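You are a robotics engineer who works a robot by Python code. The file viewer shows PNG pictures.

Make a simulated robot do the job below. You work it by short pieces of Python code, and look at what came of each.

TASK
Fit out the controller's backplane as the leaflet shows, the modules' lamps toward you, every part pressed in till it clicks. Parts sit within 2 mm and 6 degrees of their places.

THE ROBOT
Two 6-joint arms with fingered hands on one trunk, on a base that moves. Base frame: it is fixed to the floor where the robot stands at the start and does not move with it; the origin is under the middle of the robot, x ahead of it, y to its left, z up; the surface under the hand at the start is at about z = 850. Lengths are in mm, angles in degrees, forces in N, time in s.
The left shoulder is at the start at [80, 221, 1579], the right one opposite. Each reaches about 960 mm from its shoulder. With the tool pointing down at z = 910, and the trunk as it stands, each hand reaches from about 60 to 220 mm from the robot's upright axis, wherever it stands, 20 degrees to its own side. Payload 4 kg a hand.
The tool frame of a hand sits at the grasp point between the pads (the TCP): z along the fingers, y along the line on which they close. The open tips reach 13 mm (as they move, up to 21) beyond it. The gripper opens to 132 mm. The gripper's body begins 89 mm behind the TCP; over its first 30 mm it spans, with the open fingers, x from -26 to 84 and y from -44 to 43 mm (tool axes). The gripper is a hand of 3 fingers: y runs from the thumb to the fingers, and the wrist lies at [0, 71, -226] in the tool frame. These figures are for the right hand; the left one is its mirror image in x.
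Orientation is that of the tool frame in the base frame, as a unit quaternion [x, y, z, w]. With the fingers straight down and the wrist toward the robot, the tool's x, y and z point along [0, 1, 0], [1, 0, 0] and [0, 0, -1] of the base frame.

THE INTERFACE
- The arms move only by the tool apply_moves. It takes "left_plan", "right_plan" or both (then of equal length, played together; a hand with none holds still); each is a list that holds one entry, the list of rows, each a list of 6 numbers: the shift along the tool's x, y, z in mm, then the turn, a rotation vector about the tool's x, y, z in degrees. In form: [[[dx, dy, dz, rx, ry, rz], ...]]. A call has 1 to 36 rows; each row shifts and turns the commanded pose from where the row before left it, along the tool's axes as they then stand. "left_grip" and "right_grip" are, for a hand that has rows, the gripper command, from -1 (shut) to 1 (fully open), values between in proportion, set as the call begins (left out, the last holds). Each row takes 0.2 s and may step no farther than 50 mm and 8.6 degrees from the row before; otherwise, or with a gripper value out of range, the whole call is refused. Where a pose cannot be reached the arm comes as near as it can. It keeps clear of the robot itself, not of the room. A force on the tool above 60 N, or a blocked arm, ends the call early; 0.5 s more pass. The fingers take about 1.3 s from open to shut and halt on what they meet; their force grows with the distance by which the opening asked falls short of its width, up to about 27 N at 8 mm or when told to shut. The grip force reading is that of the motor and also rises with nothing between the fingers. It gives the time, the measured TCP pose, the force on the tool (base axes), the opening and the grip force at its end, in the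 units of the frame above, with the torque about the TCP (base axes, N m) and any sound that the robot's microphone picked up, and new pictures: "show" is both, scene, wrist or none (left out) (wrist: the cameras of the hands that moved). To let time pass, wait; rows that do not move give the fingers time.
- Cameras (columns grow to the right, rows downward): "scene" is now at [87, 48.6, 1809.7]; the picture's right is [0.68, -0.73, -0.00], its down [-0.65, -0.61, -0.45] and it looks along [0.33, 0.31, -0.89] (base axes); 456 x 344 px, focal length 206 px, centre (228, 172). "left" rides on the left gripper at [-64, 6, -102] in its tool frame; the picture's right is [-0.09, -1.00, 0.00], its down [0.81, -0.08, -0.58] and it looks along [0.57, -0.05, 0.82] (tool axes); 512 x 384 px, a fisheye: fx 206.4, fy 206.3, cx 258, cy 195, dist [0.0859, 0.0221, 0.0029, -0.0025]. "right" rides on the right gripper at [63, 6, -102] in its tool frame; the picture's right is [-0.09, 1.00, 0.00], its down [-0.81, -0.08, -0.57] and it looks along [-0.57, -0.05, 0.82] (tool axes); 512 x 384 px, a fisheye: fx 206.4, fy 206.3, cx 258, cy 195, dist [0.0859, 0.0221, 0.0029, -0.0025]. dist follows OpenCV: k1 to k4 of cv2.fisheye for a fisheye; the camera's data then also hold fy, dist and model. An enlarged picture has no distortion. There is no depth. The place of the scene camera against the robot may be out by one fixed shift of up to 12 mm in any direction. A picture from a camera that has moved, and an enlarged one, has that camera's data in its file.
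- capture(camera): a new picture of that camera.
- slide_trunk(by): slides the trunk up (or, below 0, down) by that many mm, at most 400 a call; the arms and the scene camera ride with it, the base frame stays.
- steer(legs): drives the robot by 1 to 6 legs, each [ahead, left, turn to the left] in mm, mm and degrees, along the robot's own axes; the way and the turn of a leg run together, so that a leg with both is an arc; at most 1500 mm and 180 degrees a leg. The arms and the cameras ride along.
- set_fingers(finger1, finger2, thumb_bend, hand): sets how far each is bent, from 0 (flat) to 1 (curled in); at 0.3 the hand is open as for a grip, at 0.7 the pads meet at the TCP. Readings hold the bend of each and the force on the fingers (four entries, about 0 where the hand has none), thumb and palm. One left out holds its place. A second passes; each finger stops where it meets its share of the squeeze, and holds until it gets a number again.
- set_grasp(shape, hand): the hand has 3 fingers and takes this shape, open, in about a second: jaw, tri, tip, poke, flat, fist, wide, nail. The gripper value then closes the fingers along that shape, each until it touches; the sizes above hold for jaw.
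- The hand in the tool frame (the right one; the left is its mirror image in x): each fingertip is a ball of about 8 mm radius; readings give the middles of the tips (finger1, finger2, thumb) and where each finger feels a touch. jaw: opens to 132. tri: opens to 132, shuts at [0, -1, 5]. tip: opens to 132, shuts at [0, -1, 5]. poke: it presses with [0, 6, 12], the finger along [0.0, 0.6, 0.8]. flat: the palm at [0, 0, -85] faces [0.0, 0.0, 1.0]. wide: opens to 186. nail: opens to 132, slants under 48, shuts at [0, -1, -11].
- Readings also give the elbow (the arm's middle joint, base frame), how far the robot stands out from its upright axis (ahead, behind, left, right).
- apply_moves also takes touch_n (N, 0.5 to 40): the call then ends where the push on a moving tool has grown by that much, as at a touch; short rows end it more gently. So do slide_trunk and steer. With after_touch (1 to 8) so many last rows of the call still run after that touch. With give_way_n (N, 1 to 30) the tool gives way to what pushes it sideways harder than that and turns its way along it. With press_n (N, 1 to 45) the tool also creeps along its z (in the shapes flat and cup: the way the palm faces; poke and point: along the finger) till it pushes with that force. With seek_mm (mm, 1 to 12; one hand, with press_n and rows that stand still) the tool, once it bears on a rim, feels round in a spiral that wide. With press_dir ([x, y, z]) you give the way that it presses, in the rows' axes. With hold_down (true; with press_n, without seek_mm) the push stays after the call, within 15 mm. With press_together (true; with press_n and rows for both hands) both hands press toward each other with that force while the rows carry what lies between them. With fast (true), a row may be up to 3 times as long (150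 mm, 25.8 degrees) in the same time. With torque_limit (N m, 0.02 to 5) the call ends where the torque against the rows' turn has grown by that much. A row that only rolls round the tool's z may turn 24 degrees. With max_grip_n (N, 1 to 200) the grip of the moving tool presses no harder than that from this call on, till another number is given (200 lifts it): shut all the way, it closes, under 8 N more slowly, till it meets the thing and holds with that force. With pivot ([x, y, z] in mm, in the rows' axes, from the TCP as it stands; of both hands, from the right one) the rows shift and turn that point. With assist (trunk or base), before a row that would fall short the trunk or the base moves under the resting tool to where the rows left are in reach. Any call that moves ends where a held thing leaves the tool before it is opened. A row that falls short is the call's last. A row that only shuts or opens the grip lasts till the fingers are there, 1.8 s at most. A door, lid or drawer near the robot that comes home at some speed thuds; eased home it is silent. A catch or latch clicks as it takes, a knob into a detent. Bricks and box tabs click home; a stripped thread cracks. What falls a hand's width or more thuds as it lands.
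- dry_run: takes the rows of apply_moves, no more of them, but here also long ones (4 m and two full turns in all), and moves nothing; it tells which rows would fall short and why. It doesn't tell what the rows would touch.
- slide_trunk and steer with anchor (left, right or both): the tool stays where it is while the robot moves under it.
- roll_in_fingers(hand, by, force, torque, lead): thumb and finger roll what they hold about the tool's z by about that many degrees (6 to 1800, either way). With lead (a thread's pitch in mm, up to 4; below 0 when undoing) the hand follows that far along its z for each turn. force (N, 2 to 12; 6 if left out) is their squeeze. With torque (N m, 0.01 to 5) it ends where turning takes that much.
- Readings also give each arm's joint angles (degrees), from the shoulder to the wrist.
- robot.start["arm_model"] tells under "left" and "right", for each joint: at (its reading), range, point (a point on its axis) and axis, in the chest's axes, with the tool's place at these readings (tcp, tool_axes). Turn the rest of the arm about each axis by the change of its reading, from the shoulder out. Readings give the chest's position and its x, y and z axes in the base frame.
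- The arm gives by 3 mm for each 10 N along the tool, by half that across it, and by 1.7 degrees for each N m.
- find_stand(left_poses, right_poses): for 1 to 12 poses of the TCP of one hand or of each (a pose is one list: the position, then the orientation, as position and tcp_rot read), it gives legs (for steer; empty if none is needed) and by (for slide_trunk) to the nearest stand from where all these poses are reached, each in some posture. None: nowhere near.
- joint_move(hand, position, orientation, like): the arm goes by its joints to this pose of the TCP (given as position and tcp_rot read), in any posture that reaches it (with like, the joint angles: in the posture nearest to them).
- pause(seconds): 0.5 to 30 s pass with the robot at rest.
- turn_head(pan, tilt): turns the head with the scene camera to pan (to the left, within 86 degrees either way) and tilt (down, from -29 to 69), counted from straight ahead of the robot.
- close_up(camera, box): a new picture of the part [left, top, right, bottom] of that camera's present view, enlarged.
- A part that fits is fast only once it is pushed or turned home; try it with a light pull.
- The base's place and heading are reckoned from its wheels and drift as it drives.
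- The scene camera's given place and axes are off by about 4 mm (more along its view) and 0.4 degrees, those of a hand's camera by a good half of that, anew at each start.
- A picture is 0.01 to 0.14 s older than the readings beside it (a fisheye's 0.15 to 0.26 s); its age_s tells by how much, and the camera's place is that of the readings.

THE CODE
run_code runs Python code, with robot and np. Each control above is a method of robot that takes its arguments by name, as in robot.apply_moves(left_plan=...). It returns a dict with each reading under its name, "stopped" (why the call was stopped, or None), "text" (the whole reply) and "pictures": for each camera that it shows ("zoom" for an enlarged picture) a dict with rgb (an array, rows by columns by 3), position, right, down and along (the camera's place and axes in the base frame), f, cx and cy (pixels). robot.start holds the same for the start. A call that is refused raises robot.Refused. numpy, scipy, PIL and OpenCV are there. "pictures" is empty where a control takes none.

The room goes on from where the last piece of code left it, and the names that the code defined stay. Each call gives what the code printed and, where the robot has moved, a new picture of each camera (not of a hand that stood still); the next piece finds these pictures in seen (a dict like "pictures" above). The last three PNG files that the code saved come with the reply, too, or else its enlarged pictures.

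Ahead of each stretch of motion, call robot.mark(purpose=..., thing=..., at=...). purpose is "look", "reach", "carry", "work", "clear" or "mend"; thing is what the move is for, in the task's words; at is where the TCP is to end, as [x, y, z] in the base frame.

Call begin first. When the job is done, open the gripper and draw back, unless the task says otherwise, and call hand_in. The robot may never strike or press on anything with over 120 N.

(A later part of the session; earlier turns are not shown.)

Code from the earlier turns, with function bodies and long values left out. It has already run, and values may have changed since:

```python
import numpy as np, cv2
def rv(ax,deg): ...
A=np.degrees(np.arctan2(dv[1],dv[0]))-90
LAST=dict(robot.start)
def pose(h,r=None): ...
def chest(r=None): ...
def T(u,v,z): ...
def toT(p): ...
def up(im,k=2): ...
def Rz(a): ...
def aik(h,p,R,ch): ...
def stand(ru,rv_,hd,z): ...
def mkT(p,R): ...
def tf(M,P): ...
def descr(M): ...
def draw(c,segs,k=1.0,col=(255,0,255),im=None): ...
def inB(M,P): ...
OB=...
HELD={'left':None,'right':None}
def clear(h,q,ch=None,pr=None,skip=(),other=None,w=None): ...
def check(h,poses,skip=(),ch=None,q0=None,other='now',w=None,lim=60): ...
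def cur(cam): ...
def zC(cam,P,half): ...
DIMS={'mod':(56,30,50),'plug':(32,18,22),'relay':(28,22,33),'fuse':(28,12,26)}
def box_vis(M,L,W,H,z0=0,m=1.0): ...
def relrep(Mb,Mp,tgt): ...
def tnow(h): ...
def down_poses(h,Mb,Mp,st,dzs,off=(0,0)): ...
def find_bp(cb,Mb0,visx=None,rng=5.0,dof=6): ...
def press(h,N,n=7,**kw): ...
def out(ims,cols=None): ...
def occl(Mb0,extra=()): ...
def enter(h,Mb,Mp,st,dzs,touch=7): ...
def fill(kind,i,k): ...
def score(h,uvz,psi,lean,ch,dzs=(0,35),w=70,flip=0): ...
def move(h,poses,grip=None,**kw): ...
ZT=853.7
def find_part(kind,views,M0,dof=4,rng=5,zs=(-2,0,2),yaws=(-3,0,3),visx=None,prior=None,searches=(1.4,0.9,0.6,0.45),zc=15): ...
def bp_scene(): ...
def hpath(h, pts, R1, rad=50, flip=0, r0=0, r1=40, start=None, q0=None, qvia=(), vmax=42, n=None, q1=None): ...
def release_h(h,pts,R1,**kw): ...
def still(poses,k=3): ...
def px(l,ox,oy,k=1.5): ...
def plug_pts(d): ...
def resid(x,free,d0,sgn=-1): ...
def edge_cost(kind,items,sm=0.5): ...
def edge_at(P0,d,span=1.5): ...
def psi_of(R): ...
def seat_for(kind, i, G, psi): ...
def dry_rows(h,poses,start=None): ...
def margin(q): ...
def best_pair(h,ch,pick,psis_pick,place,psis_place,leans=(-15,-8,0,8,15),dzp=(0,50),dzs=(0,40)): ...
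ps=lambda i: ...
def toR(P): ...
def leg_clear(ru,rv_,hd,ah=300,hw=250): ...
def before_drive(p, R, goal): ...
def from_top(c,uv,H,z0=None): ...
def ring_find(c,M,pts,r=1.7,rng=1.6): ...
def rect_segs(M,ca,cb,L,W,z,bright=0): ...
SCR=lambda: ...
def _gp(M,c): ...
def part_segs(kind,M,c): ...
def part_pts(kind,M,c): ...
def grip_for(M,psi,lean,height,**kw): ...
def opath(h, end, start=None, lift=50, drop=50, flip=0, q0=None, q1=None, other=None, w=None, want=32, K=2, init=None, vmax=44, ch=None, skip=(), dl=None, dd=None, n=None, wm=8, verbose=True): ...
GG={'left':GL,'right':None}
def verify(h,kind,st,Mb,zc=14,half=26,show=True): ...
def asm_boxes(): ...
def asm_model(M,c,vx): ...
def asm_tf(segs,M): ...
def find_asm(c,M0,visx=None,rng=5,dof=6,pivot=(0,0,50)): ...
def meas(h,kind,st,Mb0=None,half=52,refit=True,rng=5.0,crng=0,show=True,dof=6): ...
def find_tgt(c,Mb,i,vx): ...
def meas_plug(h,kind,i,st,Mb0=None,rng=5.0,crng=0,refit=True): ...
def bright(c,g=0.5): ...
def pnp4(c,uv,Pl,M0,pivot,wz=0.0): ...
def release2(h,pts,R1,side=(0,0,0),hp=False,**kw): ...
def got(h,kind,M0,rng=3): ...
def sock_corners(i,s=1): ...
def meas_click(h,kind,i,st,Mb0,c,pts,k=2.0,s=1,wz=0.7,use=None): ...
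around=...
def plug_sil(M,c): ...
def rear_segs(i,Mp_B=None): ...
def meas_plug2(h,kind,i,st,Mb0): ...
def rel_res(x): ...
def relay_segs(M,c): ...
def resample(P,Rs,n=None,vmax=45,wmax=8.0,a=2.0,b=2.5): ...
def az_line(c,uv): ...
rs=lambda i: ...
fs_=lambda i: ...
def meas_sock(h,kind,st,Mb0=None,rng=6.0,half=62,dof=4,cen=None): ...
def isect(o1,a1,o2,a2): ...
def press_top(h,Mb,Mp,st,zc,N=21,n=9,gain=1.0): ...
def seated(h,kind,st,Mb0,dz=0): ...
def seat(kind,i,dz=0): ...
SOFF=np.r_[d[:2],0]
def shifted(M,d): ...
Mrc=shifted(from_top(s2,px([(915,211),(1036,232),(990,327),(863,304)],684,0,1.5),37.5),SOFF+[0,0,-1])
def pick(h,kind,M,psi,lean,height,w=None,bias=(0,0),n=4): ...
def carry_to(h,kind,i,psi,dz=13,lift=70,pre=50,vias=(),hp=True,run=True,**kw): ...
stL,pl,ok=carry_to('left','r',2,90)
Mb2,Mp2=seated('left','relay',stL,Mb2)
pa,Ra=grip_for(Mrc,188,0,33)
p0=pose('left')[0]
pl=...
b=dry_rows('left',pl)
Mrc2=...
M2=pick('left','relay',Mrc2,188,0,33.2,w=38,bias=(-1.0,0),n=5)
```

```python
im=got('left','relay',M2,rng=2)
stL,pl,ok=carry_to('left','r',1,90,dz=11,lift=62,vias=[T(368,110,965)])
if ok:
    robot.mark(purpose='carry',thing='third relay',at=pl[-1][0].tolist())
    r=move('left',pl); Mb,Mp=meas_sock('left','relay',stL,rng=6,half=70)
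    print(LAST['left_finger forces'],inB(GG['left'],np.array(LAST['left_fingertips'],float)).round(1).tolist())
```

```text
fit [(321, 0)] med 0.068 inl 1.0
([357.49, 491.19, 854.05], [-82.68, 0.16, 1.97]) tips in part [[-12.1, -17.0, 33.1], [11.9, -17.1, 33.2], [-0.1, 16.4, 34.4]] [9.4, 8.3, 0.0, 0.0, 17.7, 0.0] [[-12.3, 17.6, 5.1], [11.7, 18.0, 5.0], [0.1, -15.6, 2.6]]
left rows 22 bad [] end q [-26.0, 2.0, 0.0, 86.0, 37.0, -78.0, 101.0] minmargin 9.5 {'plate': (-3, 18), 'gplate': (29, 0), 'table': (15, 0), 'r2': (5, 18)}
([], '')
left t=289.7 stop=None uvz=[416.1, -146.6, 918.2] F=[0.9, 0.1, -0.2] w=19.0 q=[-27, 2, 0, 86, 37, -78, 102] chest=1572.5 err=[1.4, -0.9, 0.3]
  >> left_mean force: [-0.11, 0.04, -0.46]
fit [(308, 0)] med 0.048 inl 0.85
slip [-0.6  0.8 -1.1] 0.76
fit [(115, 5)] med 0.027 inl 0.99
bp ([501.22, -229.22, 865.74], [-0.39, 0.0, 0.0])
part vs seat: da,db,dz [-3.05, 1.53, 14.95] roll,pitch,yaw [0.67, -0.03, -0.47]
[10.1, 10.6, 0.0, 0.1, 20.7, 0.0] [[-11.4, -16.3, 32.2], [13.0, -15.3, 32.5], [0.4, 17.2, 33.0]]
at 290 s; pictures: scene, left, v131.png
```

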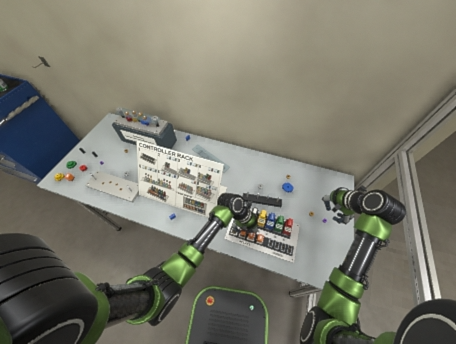

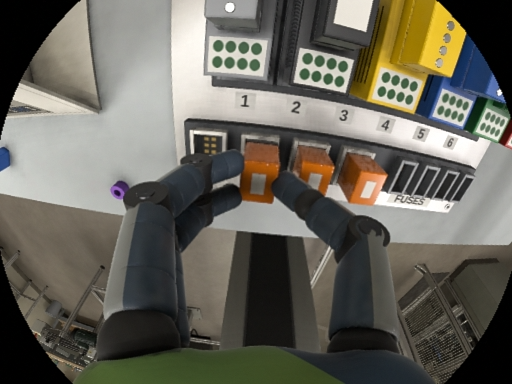

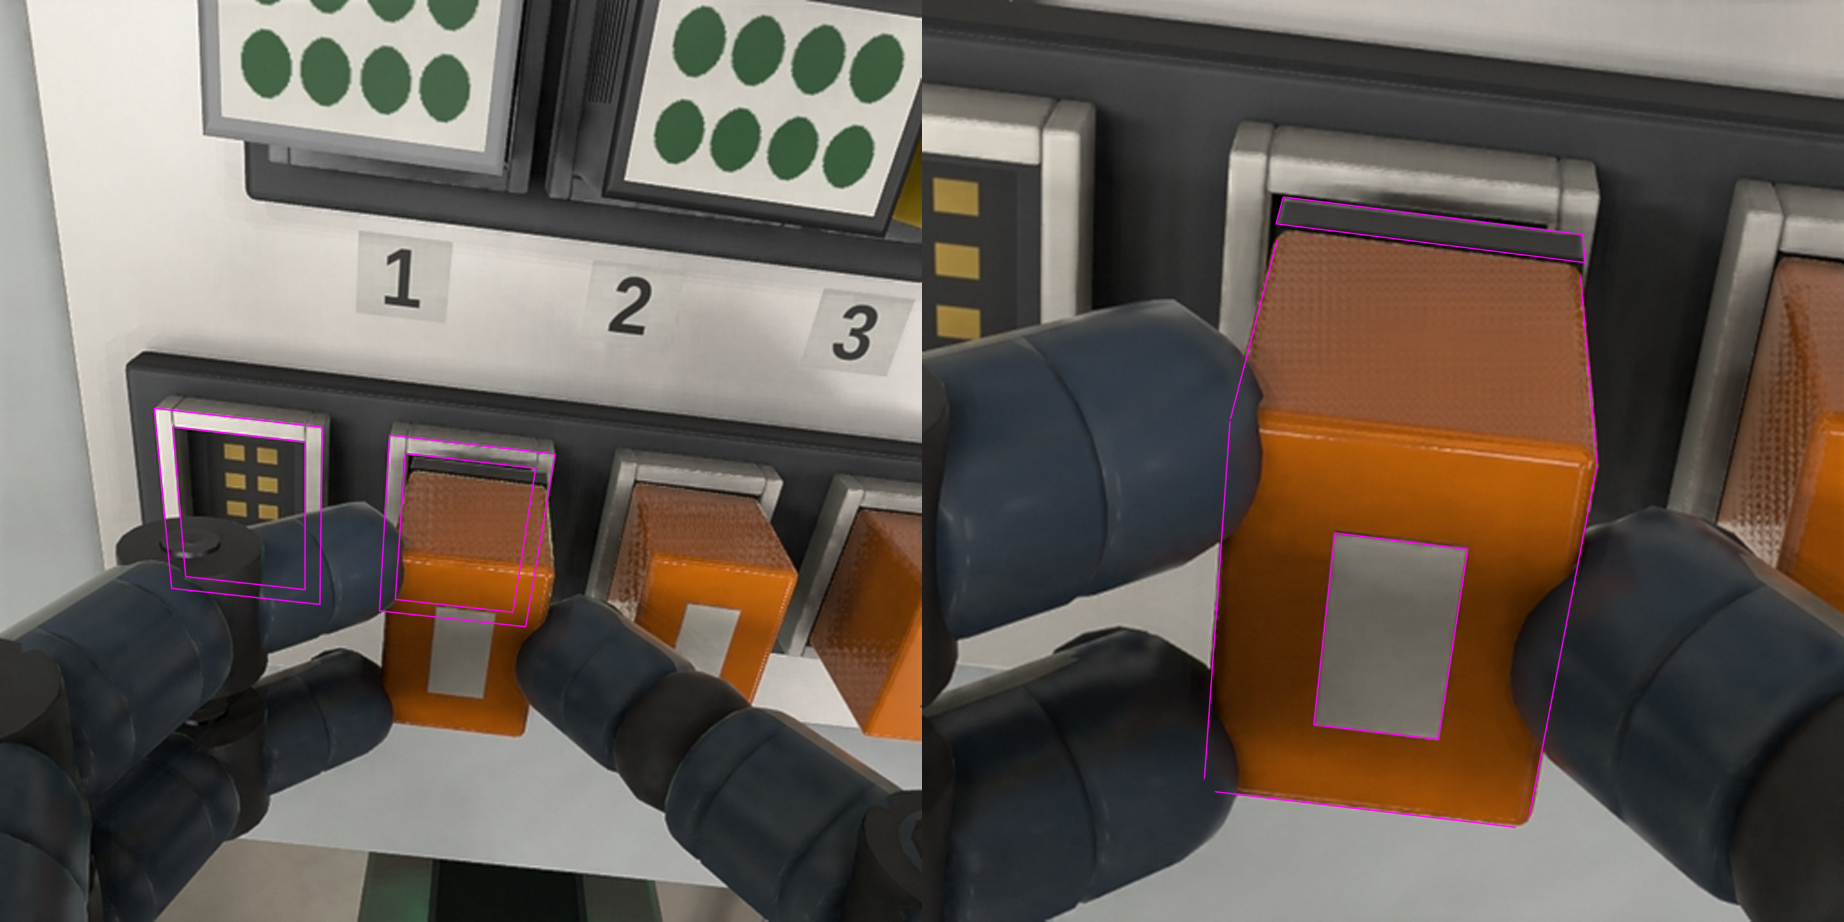

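```python
robot.mark(purpose='work',thing='third relay',at=(pose('left')[0]-[0,0,15]).tolist())
r,est=enter('left',Mb,Mp,stL,[12.5,10,8,6.5,4.8,3.3],touch=7); print(r['left_wrist_torque'])
def near_sock(h,kind,st,Mb0):
    # part at the rim: its lower edges are left out of the fit, as they lie on the rim's edges
    cur(h); M0=tnow(h)@GG[h]; L,W,H=DIMS[kind]; cp=zC(h,tf(M0,[0,0,H*0.4]),24 if H<30 else 29)
    Mp=find_part(kind,cp,M0,dof=6,rng=0,searches=(0.8,0.5,0.4),zc=H*0.8,visx=lambda c,P:inB(M0,P)[:,2]>3); GG[h]=np.linalg.inv(tnow(h))@Mp
    cb=zC(h,tf(Mb0,st[:3,3]+[6,0,8]),62); Mb=find_bp([cb],Mb0,occl(Mb0,[box_vis(Mp,L,W,H,m=1.5)]),rng=3.5,dof=4); E=relrep(Mb,Mp,st)
    cz=zC(h,tf(Mb,st[:3,3]+[12,0,7]),17); out([up(cz['rgb'],1.7),draw(cp,part_segs(kind,Mp,cp),1.7)]); return Mb,Mp,E
Mb2,Mp2,E=near_sock('left','relay',stL,Mb)
```

```text
left t=291.6 stop=stopped in row 6 (left hand): the force on the tool changed by as much as was asked; the c uvz=[413.7, -144.1, 910.8] F=[0.1, 0.3, 1.3] w=19.2 q=[-27, 1, 0, 86, 37, -77, 102] chest=1572.4 err=[0.7, 1.4, 4.3]
est dz 7.5
[-0.01, 0.0, 0.01]
fit [(280, 0)] med 0.023 inl 0.96
fit [(161, 6)] med 0.028 inl 0.99
part vs seat: da,db,dz [1.4, -2.55, 7.37] roll,pitch,yaw [-1.84, -0.16, 0.5]
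at 292 s; pictures: scene, left, v132.png
```

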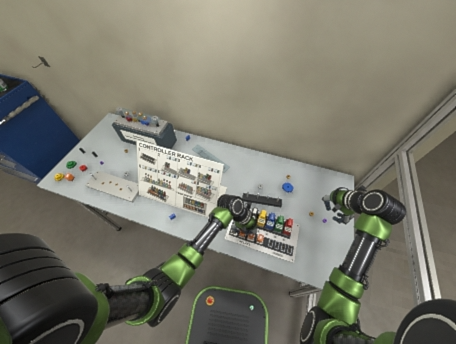

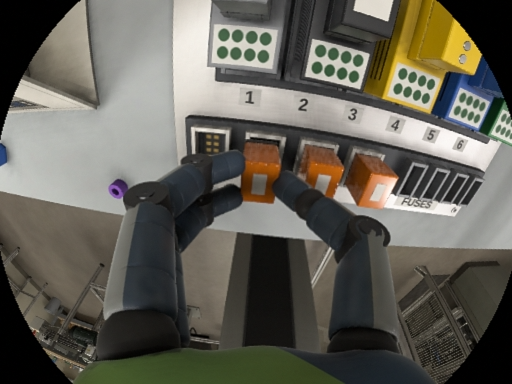

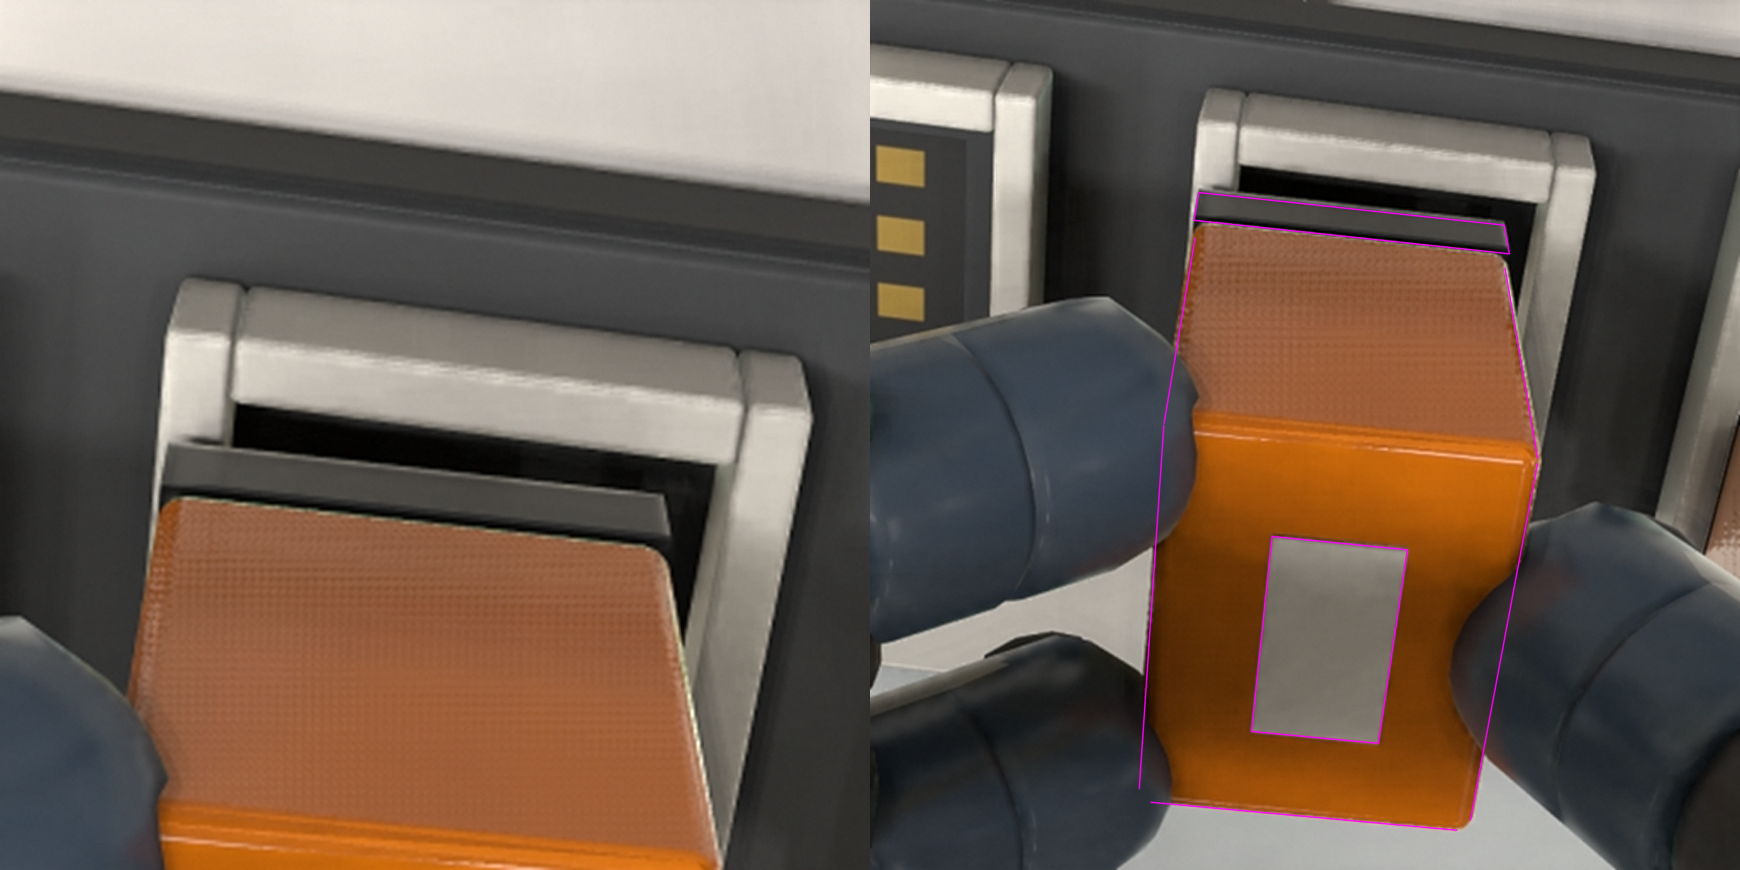

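```python
S=Mb2@stL; d=S[:3,:3]@np.array([-1.2,2.15,0]); p0,R0=pose('left')
robot.mark(purpose='work',thing='third relay',at=(p0+d-[0,0,7]).tolist())
r=move('left',[(p0+d*0.6+[0,0,0.8],R0),(p0+d+[0,0,0.4],R0),(p0+d-[0,0,1.2],R0),(p0+d-[0,0,2.7],R0),(p0+d-[0,0,4],R0)],touch_n=7)
Mb2,Mp2,E=near_sock('left','relay',stL,Mb)
```

```text
left t=293.3 stop=stopped in row 5 (left hand): the force on the tool changed by as much as was asked; the c uvz=[414.6, -147.3, 912.4] F=[-0.4, -0.1, 0.9] w=19.3 q=[-27, 2, 0, 85, 36, -77, 102] chest=1572.4 err=[-0.3, -1.0, 5.6]
fit [(251, 0)] med 0.016 inl 0.97
fit [(136, 6)] med 0.031 inl 0.99
part vs seat: da,db,dz [0.26, -1.72, 7.07] roll,pitch,yaw [-3.96, -0.19, 0.29]
at 293 s; pictures: scene, v133.png
```

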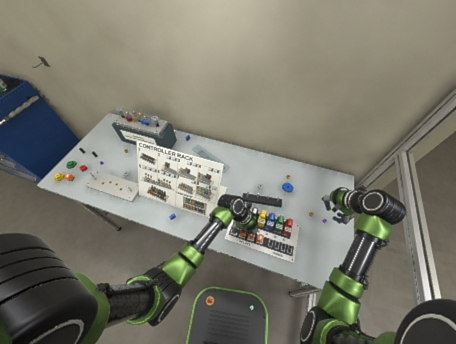

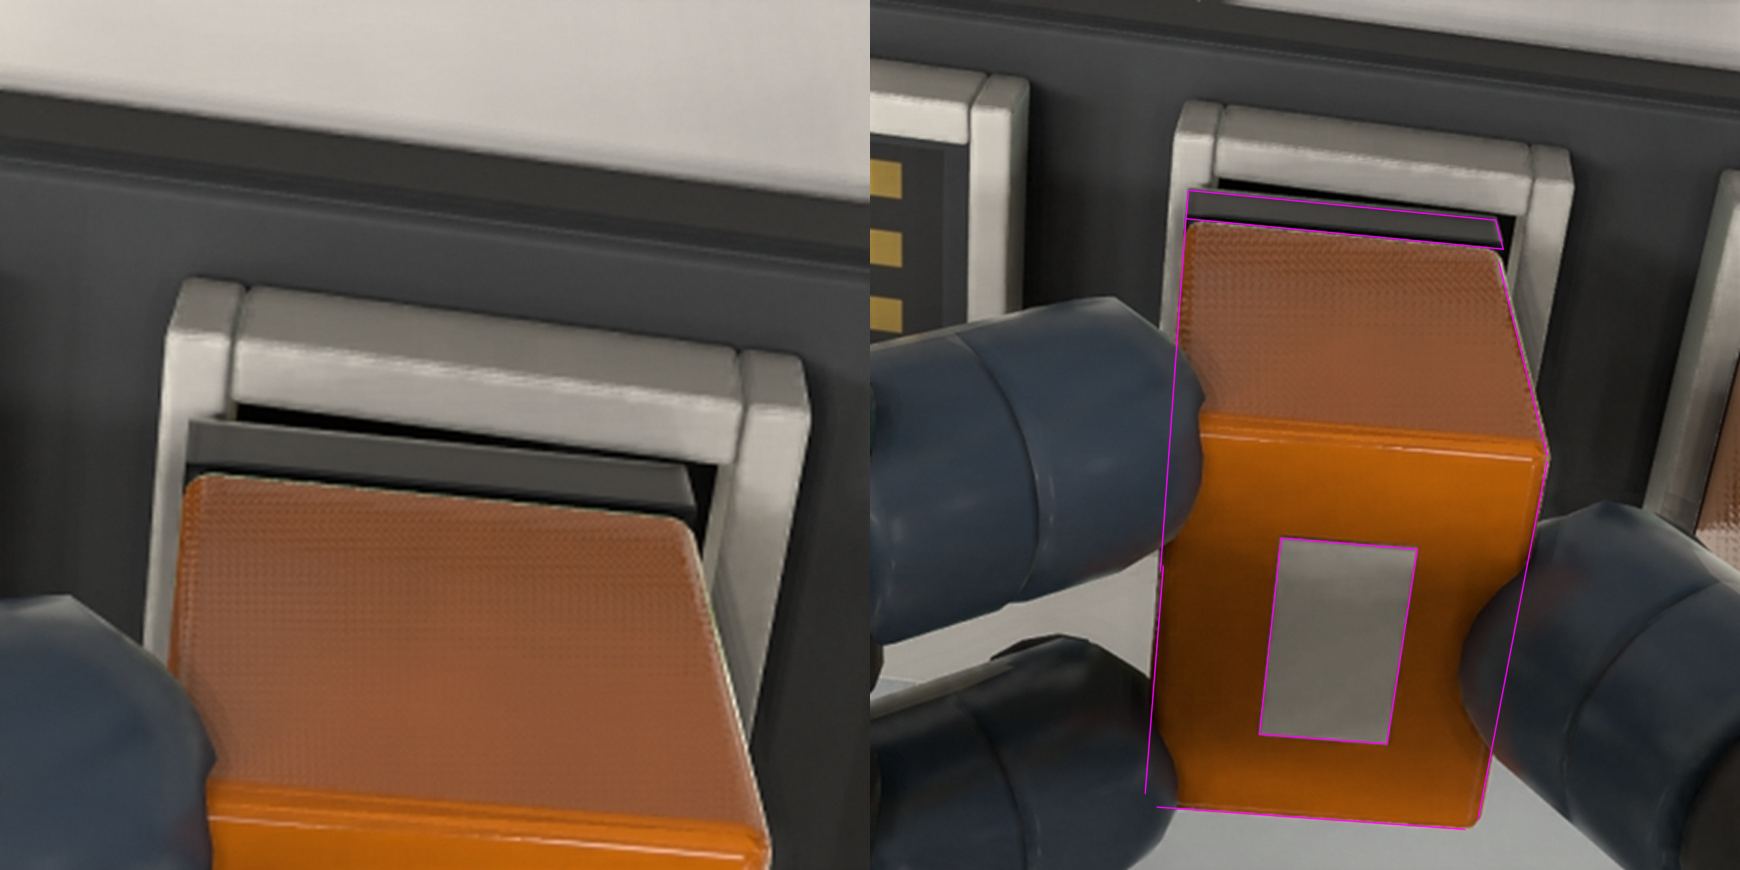

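```python
p0,R0=pose('left'); tg=down_poses('left',Mb2,Mp2,stL,[9.3])[0]
robot.mark(purpose='mend',thing='third relay',at=tg[0].tolist())
r=move('left',[(p0+[0,0,2.2],R0),tg,tg,tg,tg])
Mb2,Mp2,E=near_sock('left','relay',stL,Mb); print(inB(GG['left'],np.array(LAST['left_fingertips'],float)).round(1).tolist())
```

```text
left t=294.4 stop=None uvz=[414.6, -146.0, 912.0] F=[-0.2, 0.5, 0.1] w=19.2 q=[-25, 1, 0, 86, 40, -77, 99] chest=1572.5 err=[-0.1, 0.4, -2.8]
  >> left_mean force: [0.1, 0.21, -0.07]
fit [(285, 0)] med 0.04 inl 0.98
fit [(131, 6)] med 0.025 inl 0.99
part vs seat: da,db,dz [-0.66, -0.08, 8.87] roll,pitch,yaw [0.25, -0.01, 0.22]
[[-11.1, -15.3, 31.7], [11.9, -14.8, 32.5], [-0.1, 17.0, 32.6]]
at 294 s; pictures: scene, left, v134.png
```

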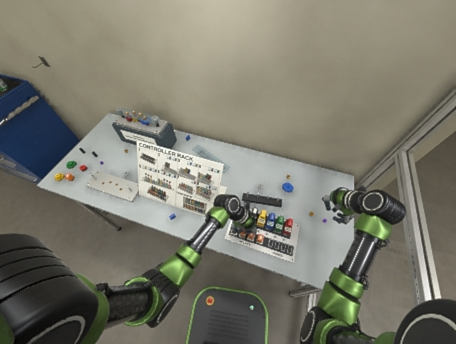

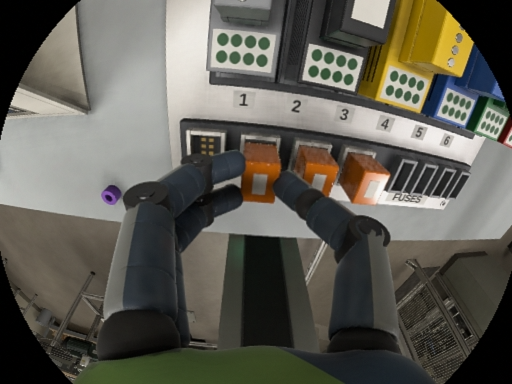

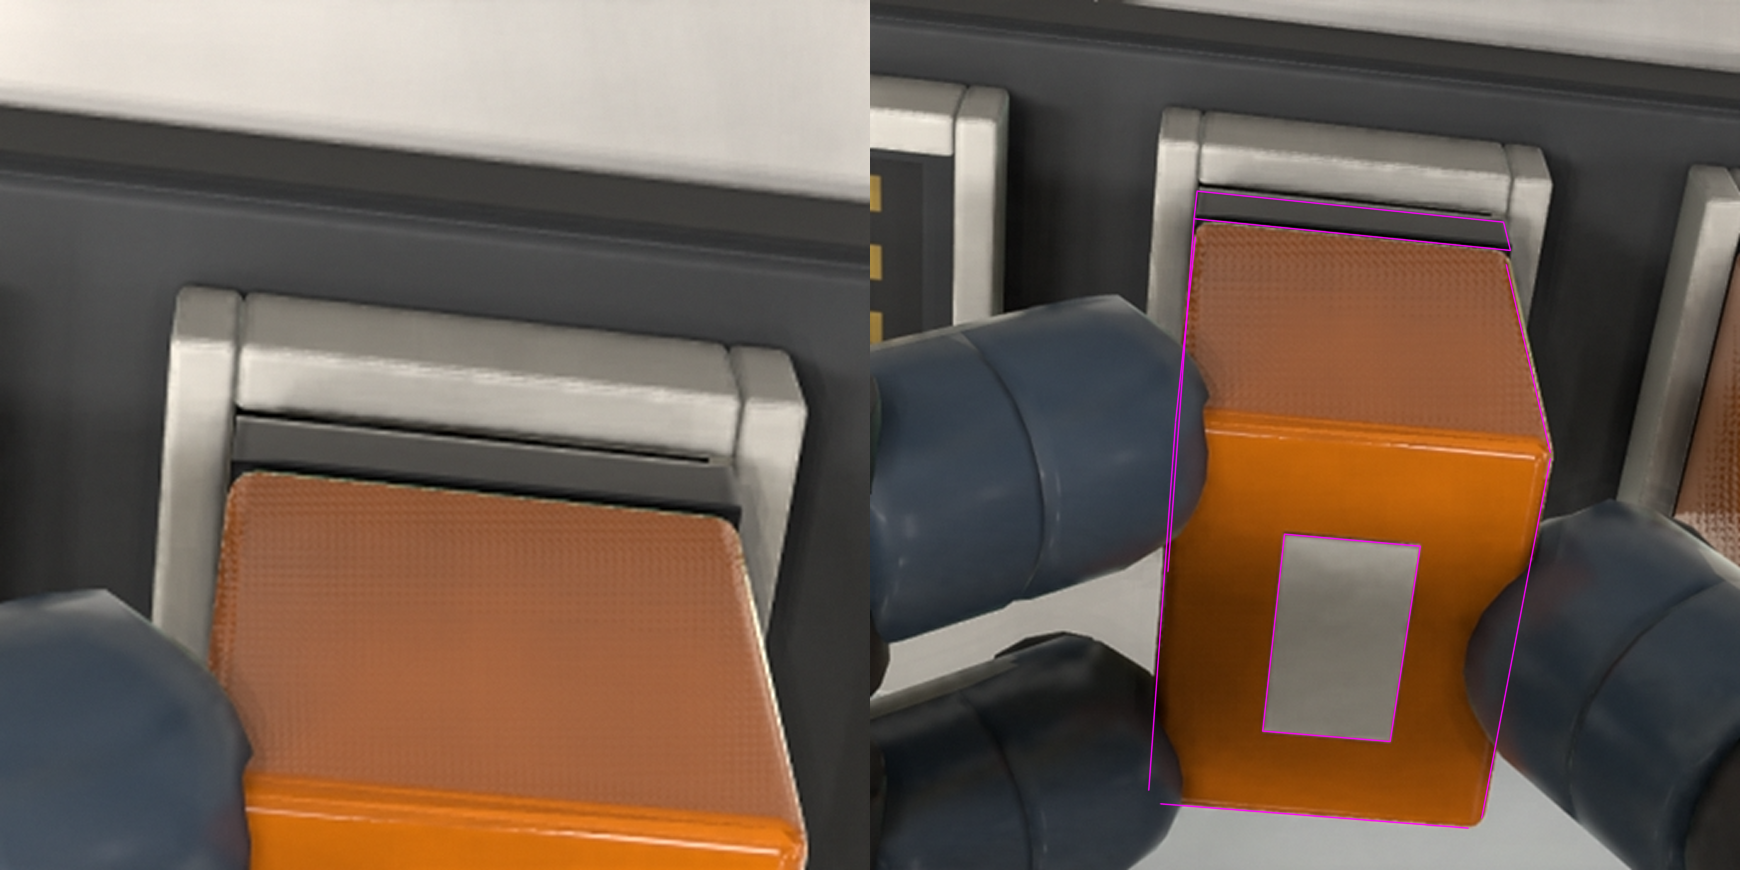

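```python
robot.mark(purpose='work',thing='third relay',at=(pose('left')[0]-[0,0,9]).tolist())
r=move('left',down_poses('left',Mb2,Mp2,stL,[8.4,7,5.5,4],off=(-0.1,0)),touch_n=7)
Mb2,Mp2,E=near_sock('left','relay',stL,Mb)
if abs(E[0,3])<0.6 and abs(E[1,3])<0.6 and E[2,3]<7.2:
    r=press_top('left',Mb2,Mp2,stL,32,N=21,n=9,gain=0.7); Mb2,Mp2=seated('left','relay',stL,Mb2)
```

```text
left t=295.6 stop=None uvz=[412.5, -146.5, 910.6] F=[-0.6, -0.3, 3.5] w=19.2 q=[-25, 1, 0, 85, 40, -77, 98] chest=1572.5 err=[-1.5, -0.2, 3.5]
fit [(282, 0)] med 0.037 inl 0.95
fit [(132, 6)] med 0.027 inl 0.98
part vs seat: da,db,dz [0.38, -0.08, 6.5] roll,pitch,yaw [0.15, 0.1, -0.16]
shift 0.3 -0.12
left t=297.6 stop=None uvz=[414.1, -146.5, 903.1] F=[-2.1, 0.2, 20.1] w=21.0 q=[-25, 1, 0, 83, 41, -76, 97] chest=1573.1
  >> left_mean force: [-2.25, 1.04, 15.77]
  >> heard: snap
fit [(115, 4)] med 0.022 inl 0.99
fit [(215, 0)] med 0.043 inl 0.94
part vs seat: da,db,dz [-1.5, -0.59, 1.84] roll,pitch,yaw [0.0, 0.0, -0.18]
[14.0, 12.4, 0.0, 0.0, 30.3, 0.0] [[-10.3, -14.8, 30.1], [13.5, -14.5, 31.2], [-0.3, 16.6, 31.6]]
at 298 s; pictures: scene, left, v135.png, v136.png
```

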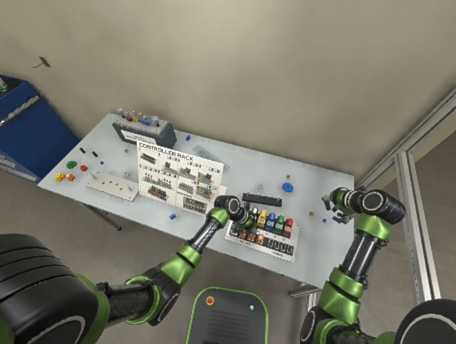

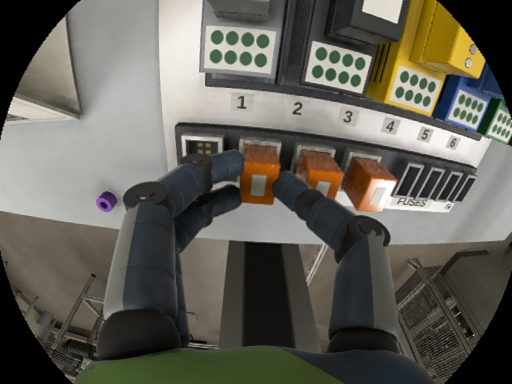

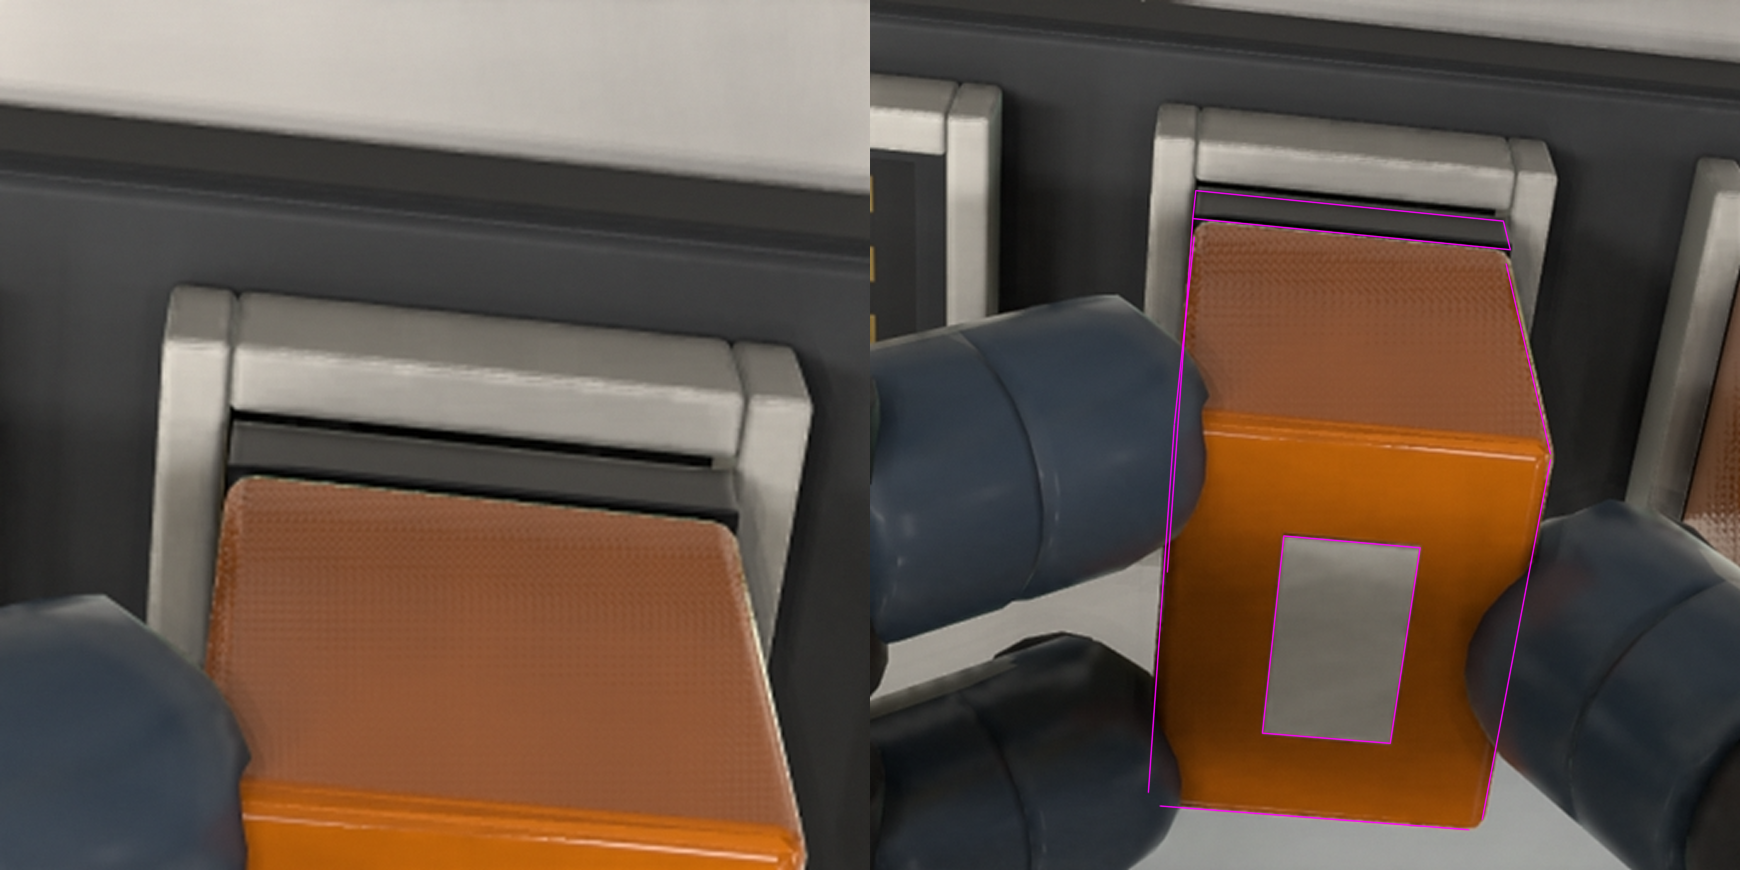

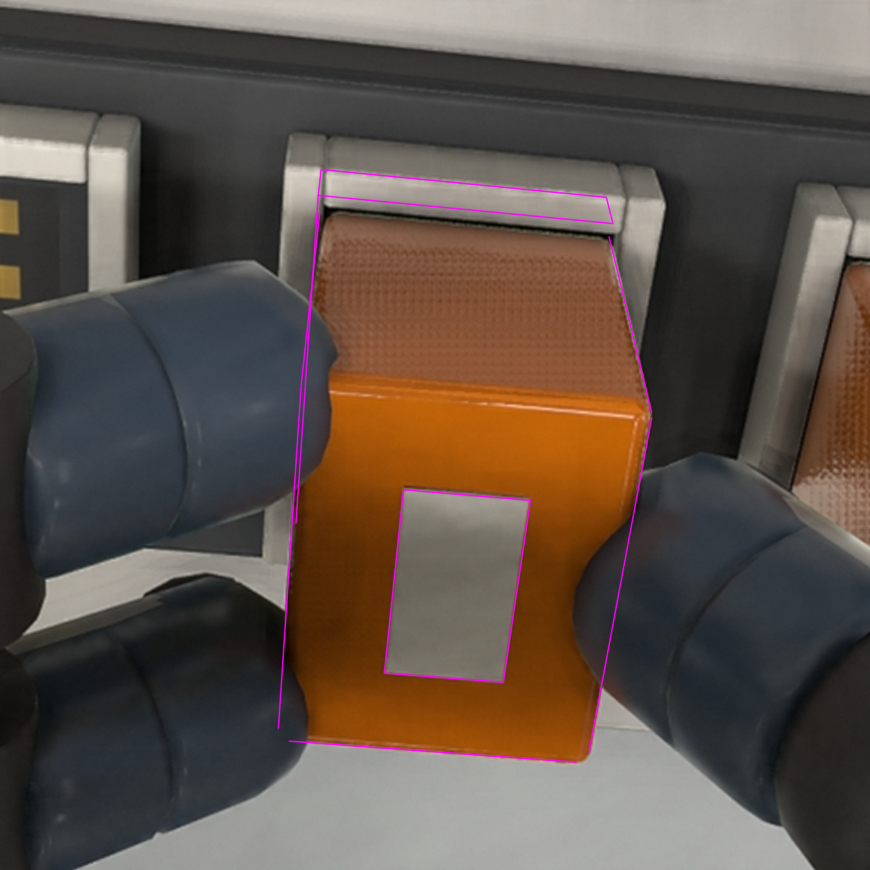

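```python
fill('r',1,'relay'); HELD['left']=None
cur('scene'); s1=zC('scene',T(415,836,872),45); s2=zC('scene',T(885,347,866),45); s3=zC('scene',T(790,573,1040),190)
out([up(s1['rgb'],1.3),up(s2['rgb'],1.3)]); out([up(s3['rgb'],3.5)])
def probe(h,p,R,ch,w):
    qs,D=aik(h,p,R,ch)
    if not qs: return f'far{round(D)}'
    c=clear(h,qs[0],ch,(p,R),('table','wfuse','wfuse2'),None,w); k=sorted(c,key=c.get)[:3]
    return f"D{round(D)} m{round(margin(qs[0]))} q6={round(qs[0][5])} "+' '.join(f'{x}:{round(c[x])}' for x in k)
Mb2f=mkT(T(885,347,ZT),Rz(A-15))
for st_ in [(228,600,0),(228,600,10),(228,570,8)]:
  for z_ in (1540,1500,1460):
    ch=stand(*st_,z_); print(st_,z_,' | '.join(probe('right',*grip_for(Mb2f,75,ln,23),ch,24) for ln in (8,12,16)))
```

```text
(228, 600, 0) 1540 D716 m24 q6=-78 sample2:-4 sample:4 wall:10 | D706 m34 q6=-79 sample2:-14 sample:0 sample1:11 | D697 m36 q6=-79 sample2:-27 sample:-3 leaf:0
(228, 600, 0) 1500 D692 m27 q6=-88 leaf:-22 sample2:-12 sample:4 | D682 m28 q6=-87 leaf:-33 sample2:-20 sample:0 | D672 m29 q6=-86 leaf:-47 sample2:-27 sample:-3
(228, 600, 0) 1460 D670 m21 q6=-94 leaf:-49 sample2:-18 sample:4 | D659 m22 q6=-93 leaf:-56 sample2:-25 sample:0 | D649 m24 q6=-91 leaf:-56 sample2:-31 sample:-3
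(228, 600, 10) 1540 D686 m30 q6=-85 sample2:-11 leaf:-7 sample:4 | D676 m31 q6=-84 sample2:-19 leaf:-17 sample:0 | D668 m33 q6=-82 leaf:-29 sample2:-27 sample:-3
(228, 600, 10) 1500 D661 m24 q6=-91 leaf:-45 sample2:-17 sample:4 | D651 m25 q6=-90 leaf:-52 sample2:-24 sample:0 | D642 m27 q6=-88 leaf:-52 sample2:-29 sample:-3
(228, 600, 10) 1460 D638 m18 q6=-97 leaf:-55 sample2:-21 sample:4 | D627 m20 q6=-95 leaf:-56 sample2:-28 sample:0 | D617 m22 q6=-93 leaf:-56 sample2:-34 sample:-3
(228, 570, 8) 1540 D694 m29 q6=-86 sample2:-9 leaf:2 sample:4 | D684 m30 q6=-85 sample2:-17 leaf:-8 sample:0 | D676 m31 q6=-84 sample2:-27 leaf:-22 sample:-3
(228, 570, 8) 1500 D669 m22 q6=-93 leaf:-43 sample2:-15 sample:4 | D659 m24 q6=-91 leaf:-47 sample2:-22 sample:0 | D650 m25 q6=-90 leaf:-53 sample2:-27 sample:-3
(228, 570, 8) 1460 D646 m17 q6=-98 leaf:-55 sample2:-19 sample:4 | D636 m18 q6=-97 leaf:-56 sample2:-26 sample:0 | D626 m20 q6=-95 leaf:-56 sample2:-32 sample:-3
at 298 s; pictures: v137.png, v138.png
```

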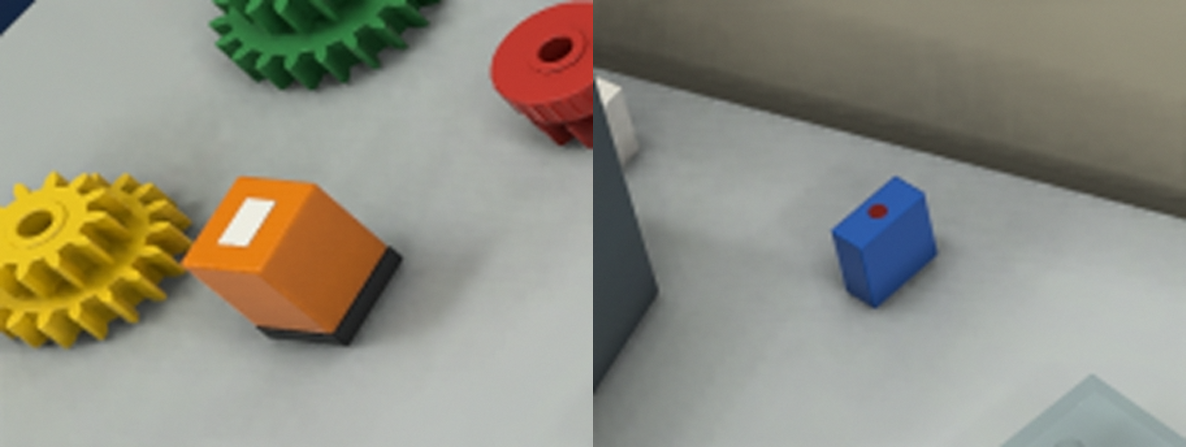

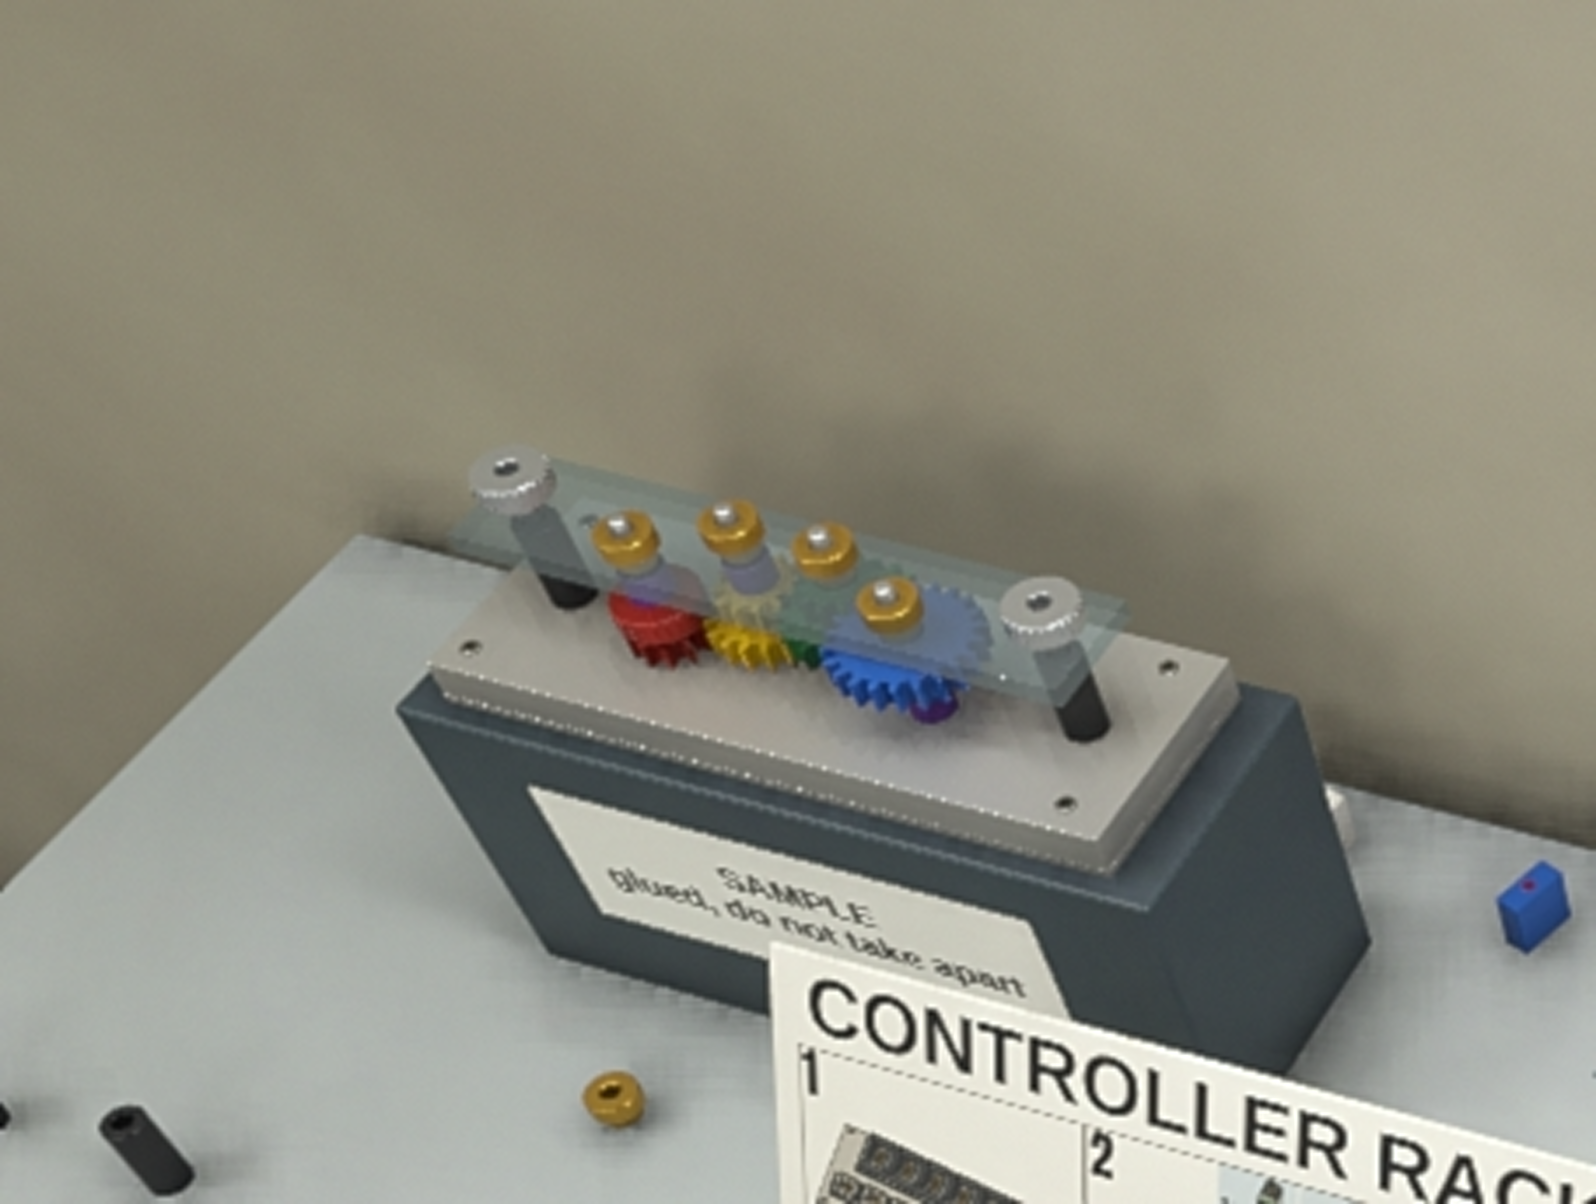

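```python
def pinch_pose(h,M,head,f=1,lam=0,pit=0,zc=21.5):
    # thumb and one finger on the part's ends; head: heading from thumb to finger; f=1: the finger on the camera's side
    xf=(12 if h=='right' else -12)*f; a=np.array([0,-18.7,3.4]); b=np.array([xf,18.3,5.0]); e=(b-a)/np.linalg.norm(b-a)
    zt=np.array([0,0,1.])-e*e[2]; zt/=np.linalg.norm(zt); Ft=np.c_[e,np.cross(zt,e),zt]
    ax=M[:3,0]*np.sign(M[:3,0]@(Rz(A+head)@[1,0,0])); ax=ax/np.linalg.norm(ax); dn=np.array([0,0,-1.]); Fw=np.c_[ax,np.cross(dn,ax),dn]
    R=rv(ax,lam)@rv(np.cross([0,0,1],ax),pit)@Fw@Ft.T     # lam>0: wrist to the right of the heading; pit>0: wrist toward the finger
    return tf(M,[0,0,zc])-R@((a+b)/2),R
Mw1=mkT(T(872,769,ZT+1),Rz(A-32)); Md=shifted(from_top(s1,px([(238,177),(317,184),(263,274),(184,264)],0,0,1.3),37.5),SOFF+[0,0,0]); print(descr(Md))
print('B2',descr(shifted(from_top(s2,px([(896,177),(924,194),(861,249),(833,231)],593,0,1.3),27),SOFF)))
for st_ in [(200,600,0),(210,560,0),(220,520,0)]:
  for z_ in (1572,1530):
    ch=stand(*st_,z_)
    for pit in (0,5): print(st_,z_,pit,' | '.join(probe('left',*pinch_pose('left',Mw1,148,1,lam,pit),ch,37) for lam in (0,5,10)))
p,R=pinch_pose('left',Mw1,148,1,5,5); print(psi_of(R),toT(p+R@[0,71,-226]).round())
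sc=cur('scene'); zb_=robot.close_up(camera='scene',box=[180,275,280,344])['pictures']['zoom']; out([up(zb_['rgb'],1.6)])
```

```text
top size [27.2, 21.6]
([410.5, 828.45, 853.7], [-165.8, 0.0, 0.0])
top size [27.5, 11.6]
B2 ([881.95, 345.78, 853.7], [162.13, 0.0, 0.0])
(200, 600, 0) 1572 0 D707 m9 q6=-30 sample:-5 sample1:-4 wall:7 | D713 m15 q6=-31 wall:5 sample:6 sample1:8 | far721
(200, 600, 0) 1572 5 D698 m13 q6=-28 sample:-4 sample1:1 wall:11 | D704 m19 q6=-30 sample:6 wall:9 sample1:13 | D712 m25 q6=-32 wall:6 sample:14 sample1:25
(200, 600, 0) 1530 0 D680 m6 q6=-41 sample:-5 sample1:-4 wall:7 | D687 m9 q6=-43 wall:5 sample:6 sample1:8 | D695 m13 q6=-44 wall:3 sample:15 sample1:22
(200, 600, 0) 1530 5 D670 m9 q6=-38 sample:-4 sample1:1 wall:11 | D677 m12 q6=-40 sample:6 wall:9 sample1:13 | D685 m16 q6=-42 wall:6 sample:14 sample1:25
(210, 560, 0) 1572 0 D698 m15 q6=-34 sample:-5 sample1:-4 wall:7 | D705 m20 q6=-35 wall:5 sample:6 sample1:8 | D714 m26 q6=-36 wall:3 sample:15 sample1:22
(210, 560, 0) 1572 5 D690 m20 q6=-31 sample:-4 sample1:1 wall:11 | D697 m24 q6=-34 sample:6 wall:9 sample1:13 | D705 m29 q6=-36 wall:6 sample:14 sample1:25
(210, 560, 0) 1530 0 D671 m11 q6=-43 sample:-5 sample1:-4 wall:7 | D679 m15 q6=-46 wall:5 sample:6 sample1:8 | D688 m17 q6=-47 wall:3 sample:15 sample1:22
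(210, 560, 0) 1530 5 D662 m15 q6=-40 sample:-4 sample1:1 wall:11 | D669 m18 q6=-43 sample:6 wall:9 sample1:13 | D678 m20 q6=-45 wall:6 sample:14 sample1:25
(220, 520, 0) 1572 0 D692 m21 q6=-36 sample:-5 sample1:-4 wall:7 | D700 m25 q6=-38 wall:5 sample:6 sample1:8 | D710 m30 q6=-40 wall:3 sample:15 sample1:22
(220, 520, 0) 1572 5 D684 m27 q6=-34 sample:-4 sample1:1 wall:11 | D692 m30 q6=-37 sample:6 wall:9 sample1:13 | D701 m33 q6=-39 wall:6 sample:14 sample1:25
(220, 520, 0) 1530 0 D664 m17 q6=-45 sample:-5 sample1:-4 wall:7 | D673 m20 q6=-48 wall:5 sample:6 sample1:8 | D683 m22 q6=-50 wall:3 sample:15 sample1:22
(220, 520, 0) 1530 5 D656 m21 q6=-43 sample:-4 sample1:1 wall:11 | D664 m23 q6=-45 sample:6 wall:9 sample1:13 | D674 m25 q6=-48 wall:6 sample:14 sample1:25
166.13156278875852 [ 803.  803. 1105.]
at 298 s; pictures: v139.png
```

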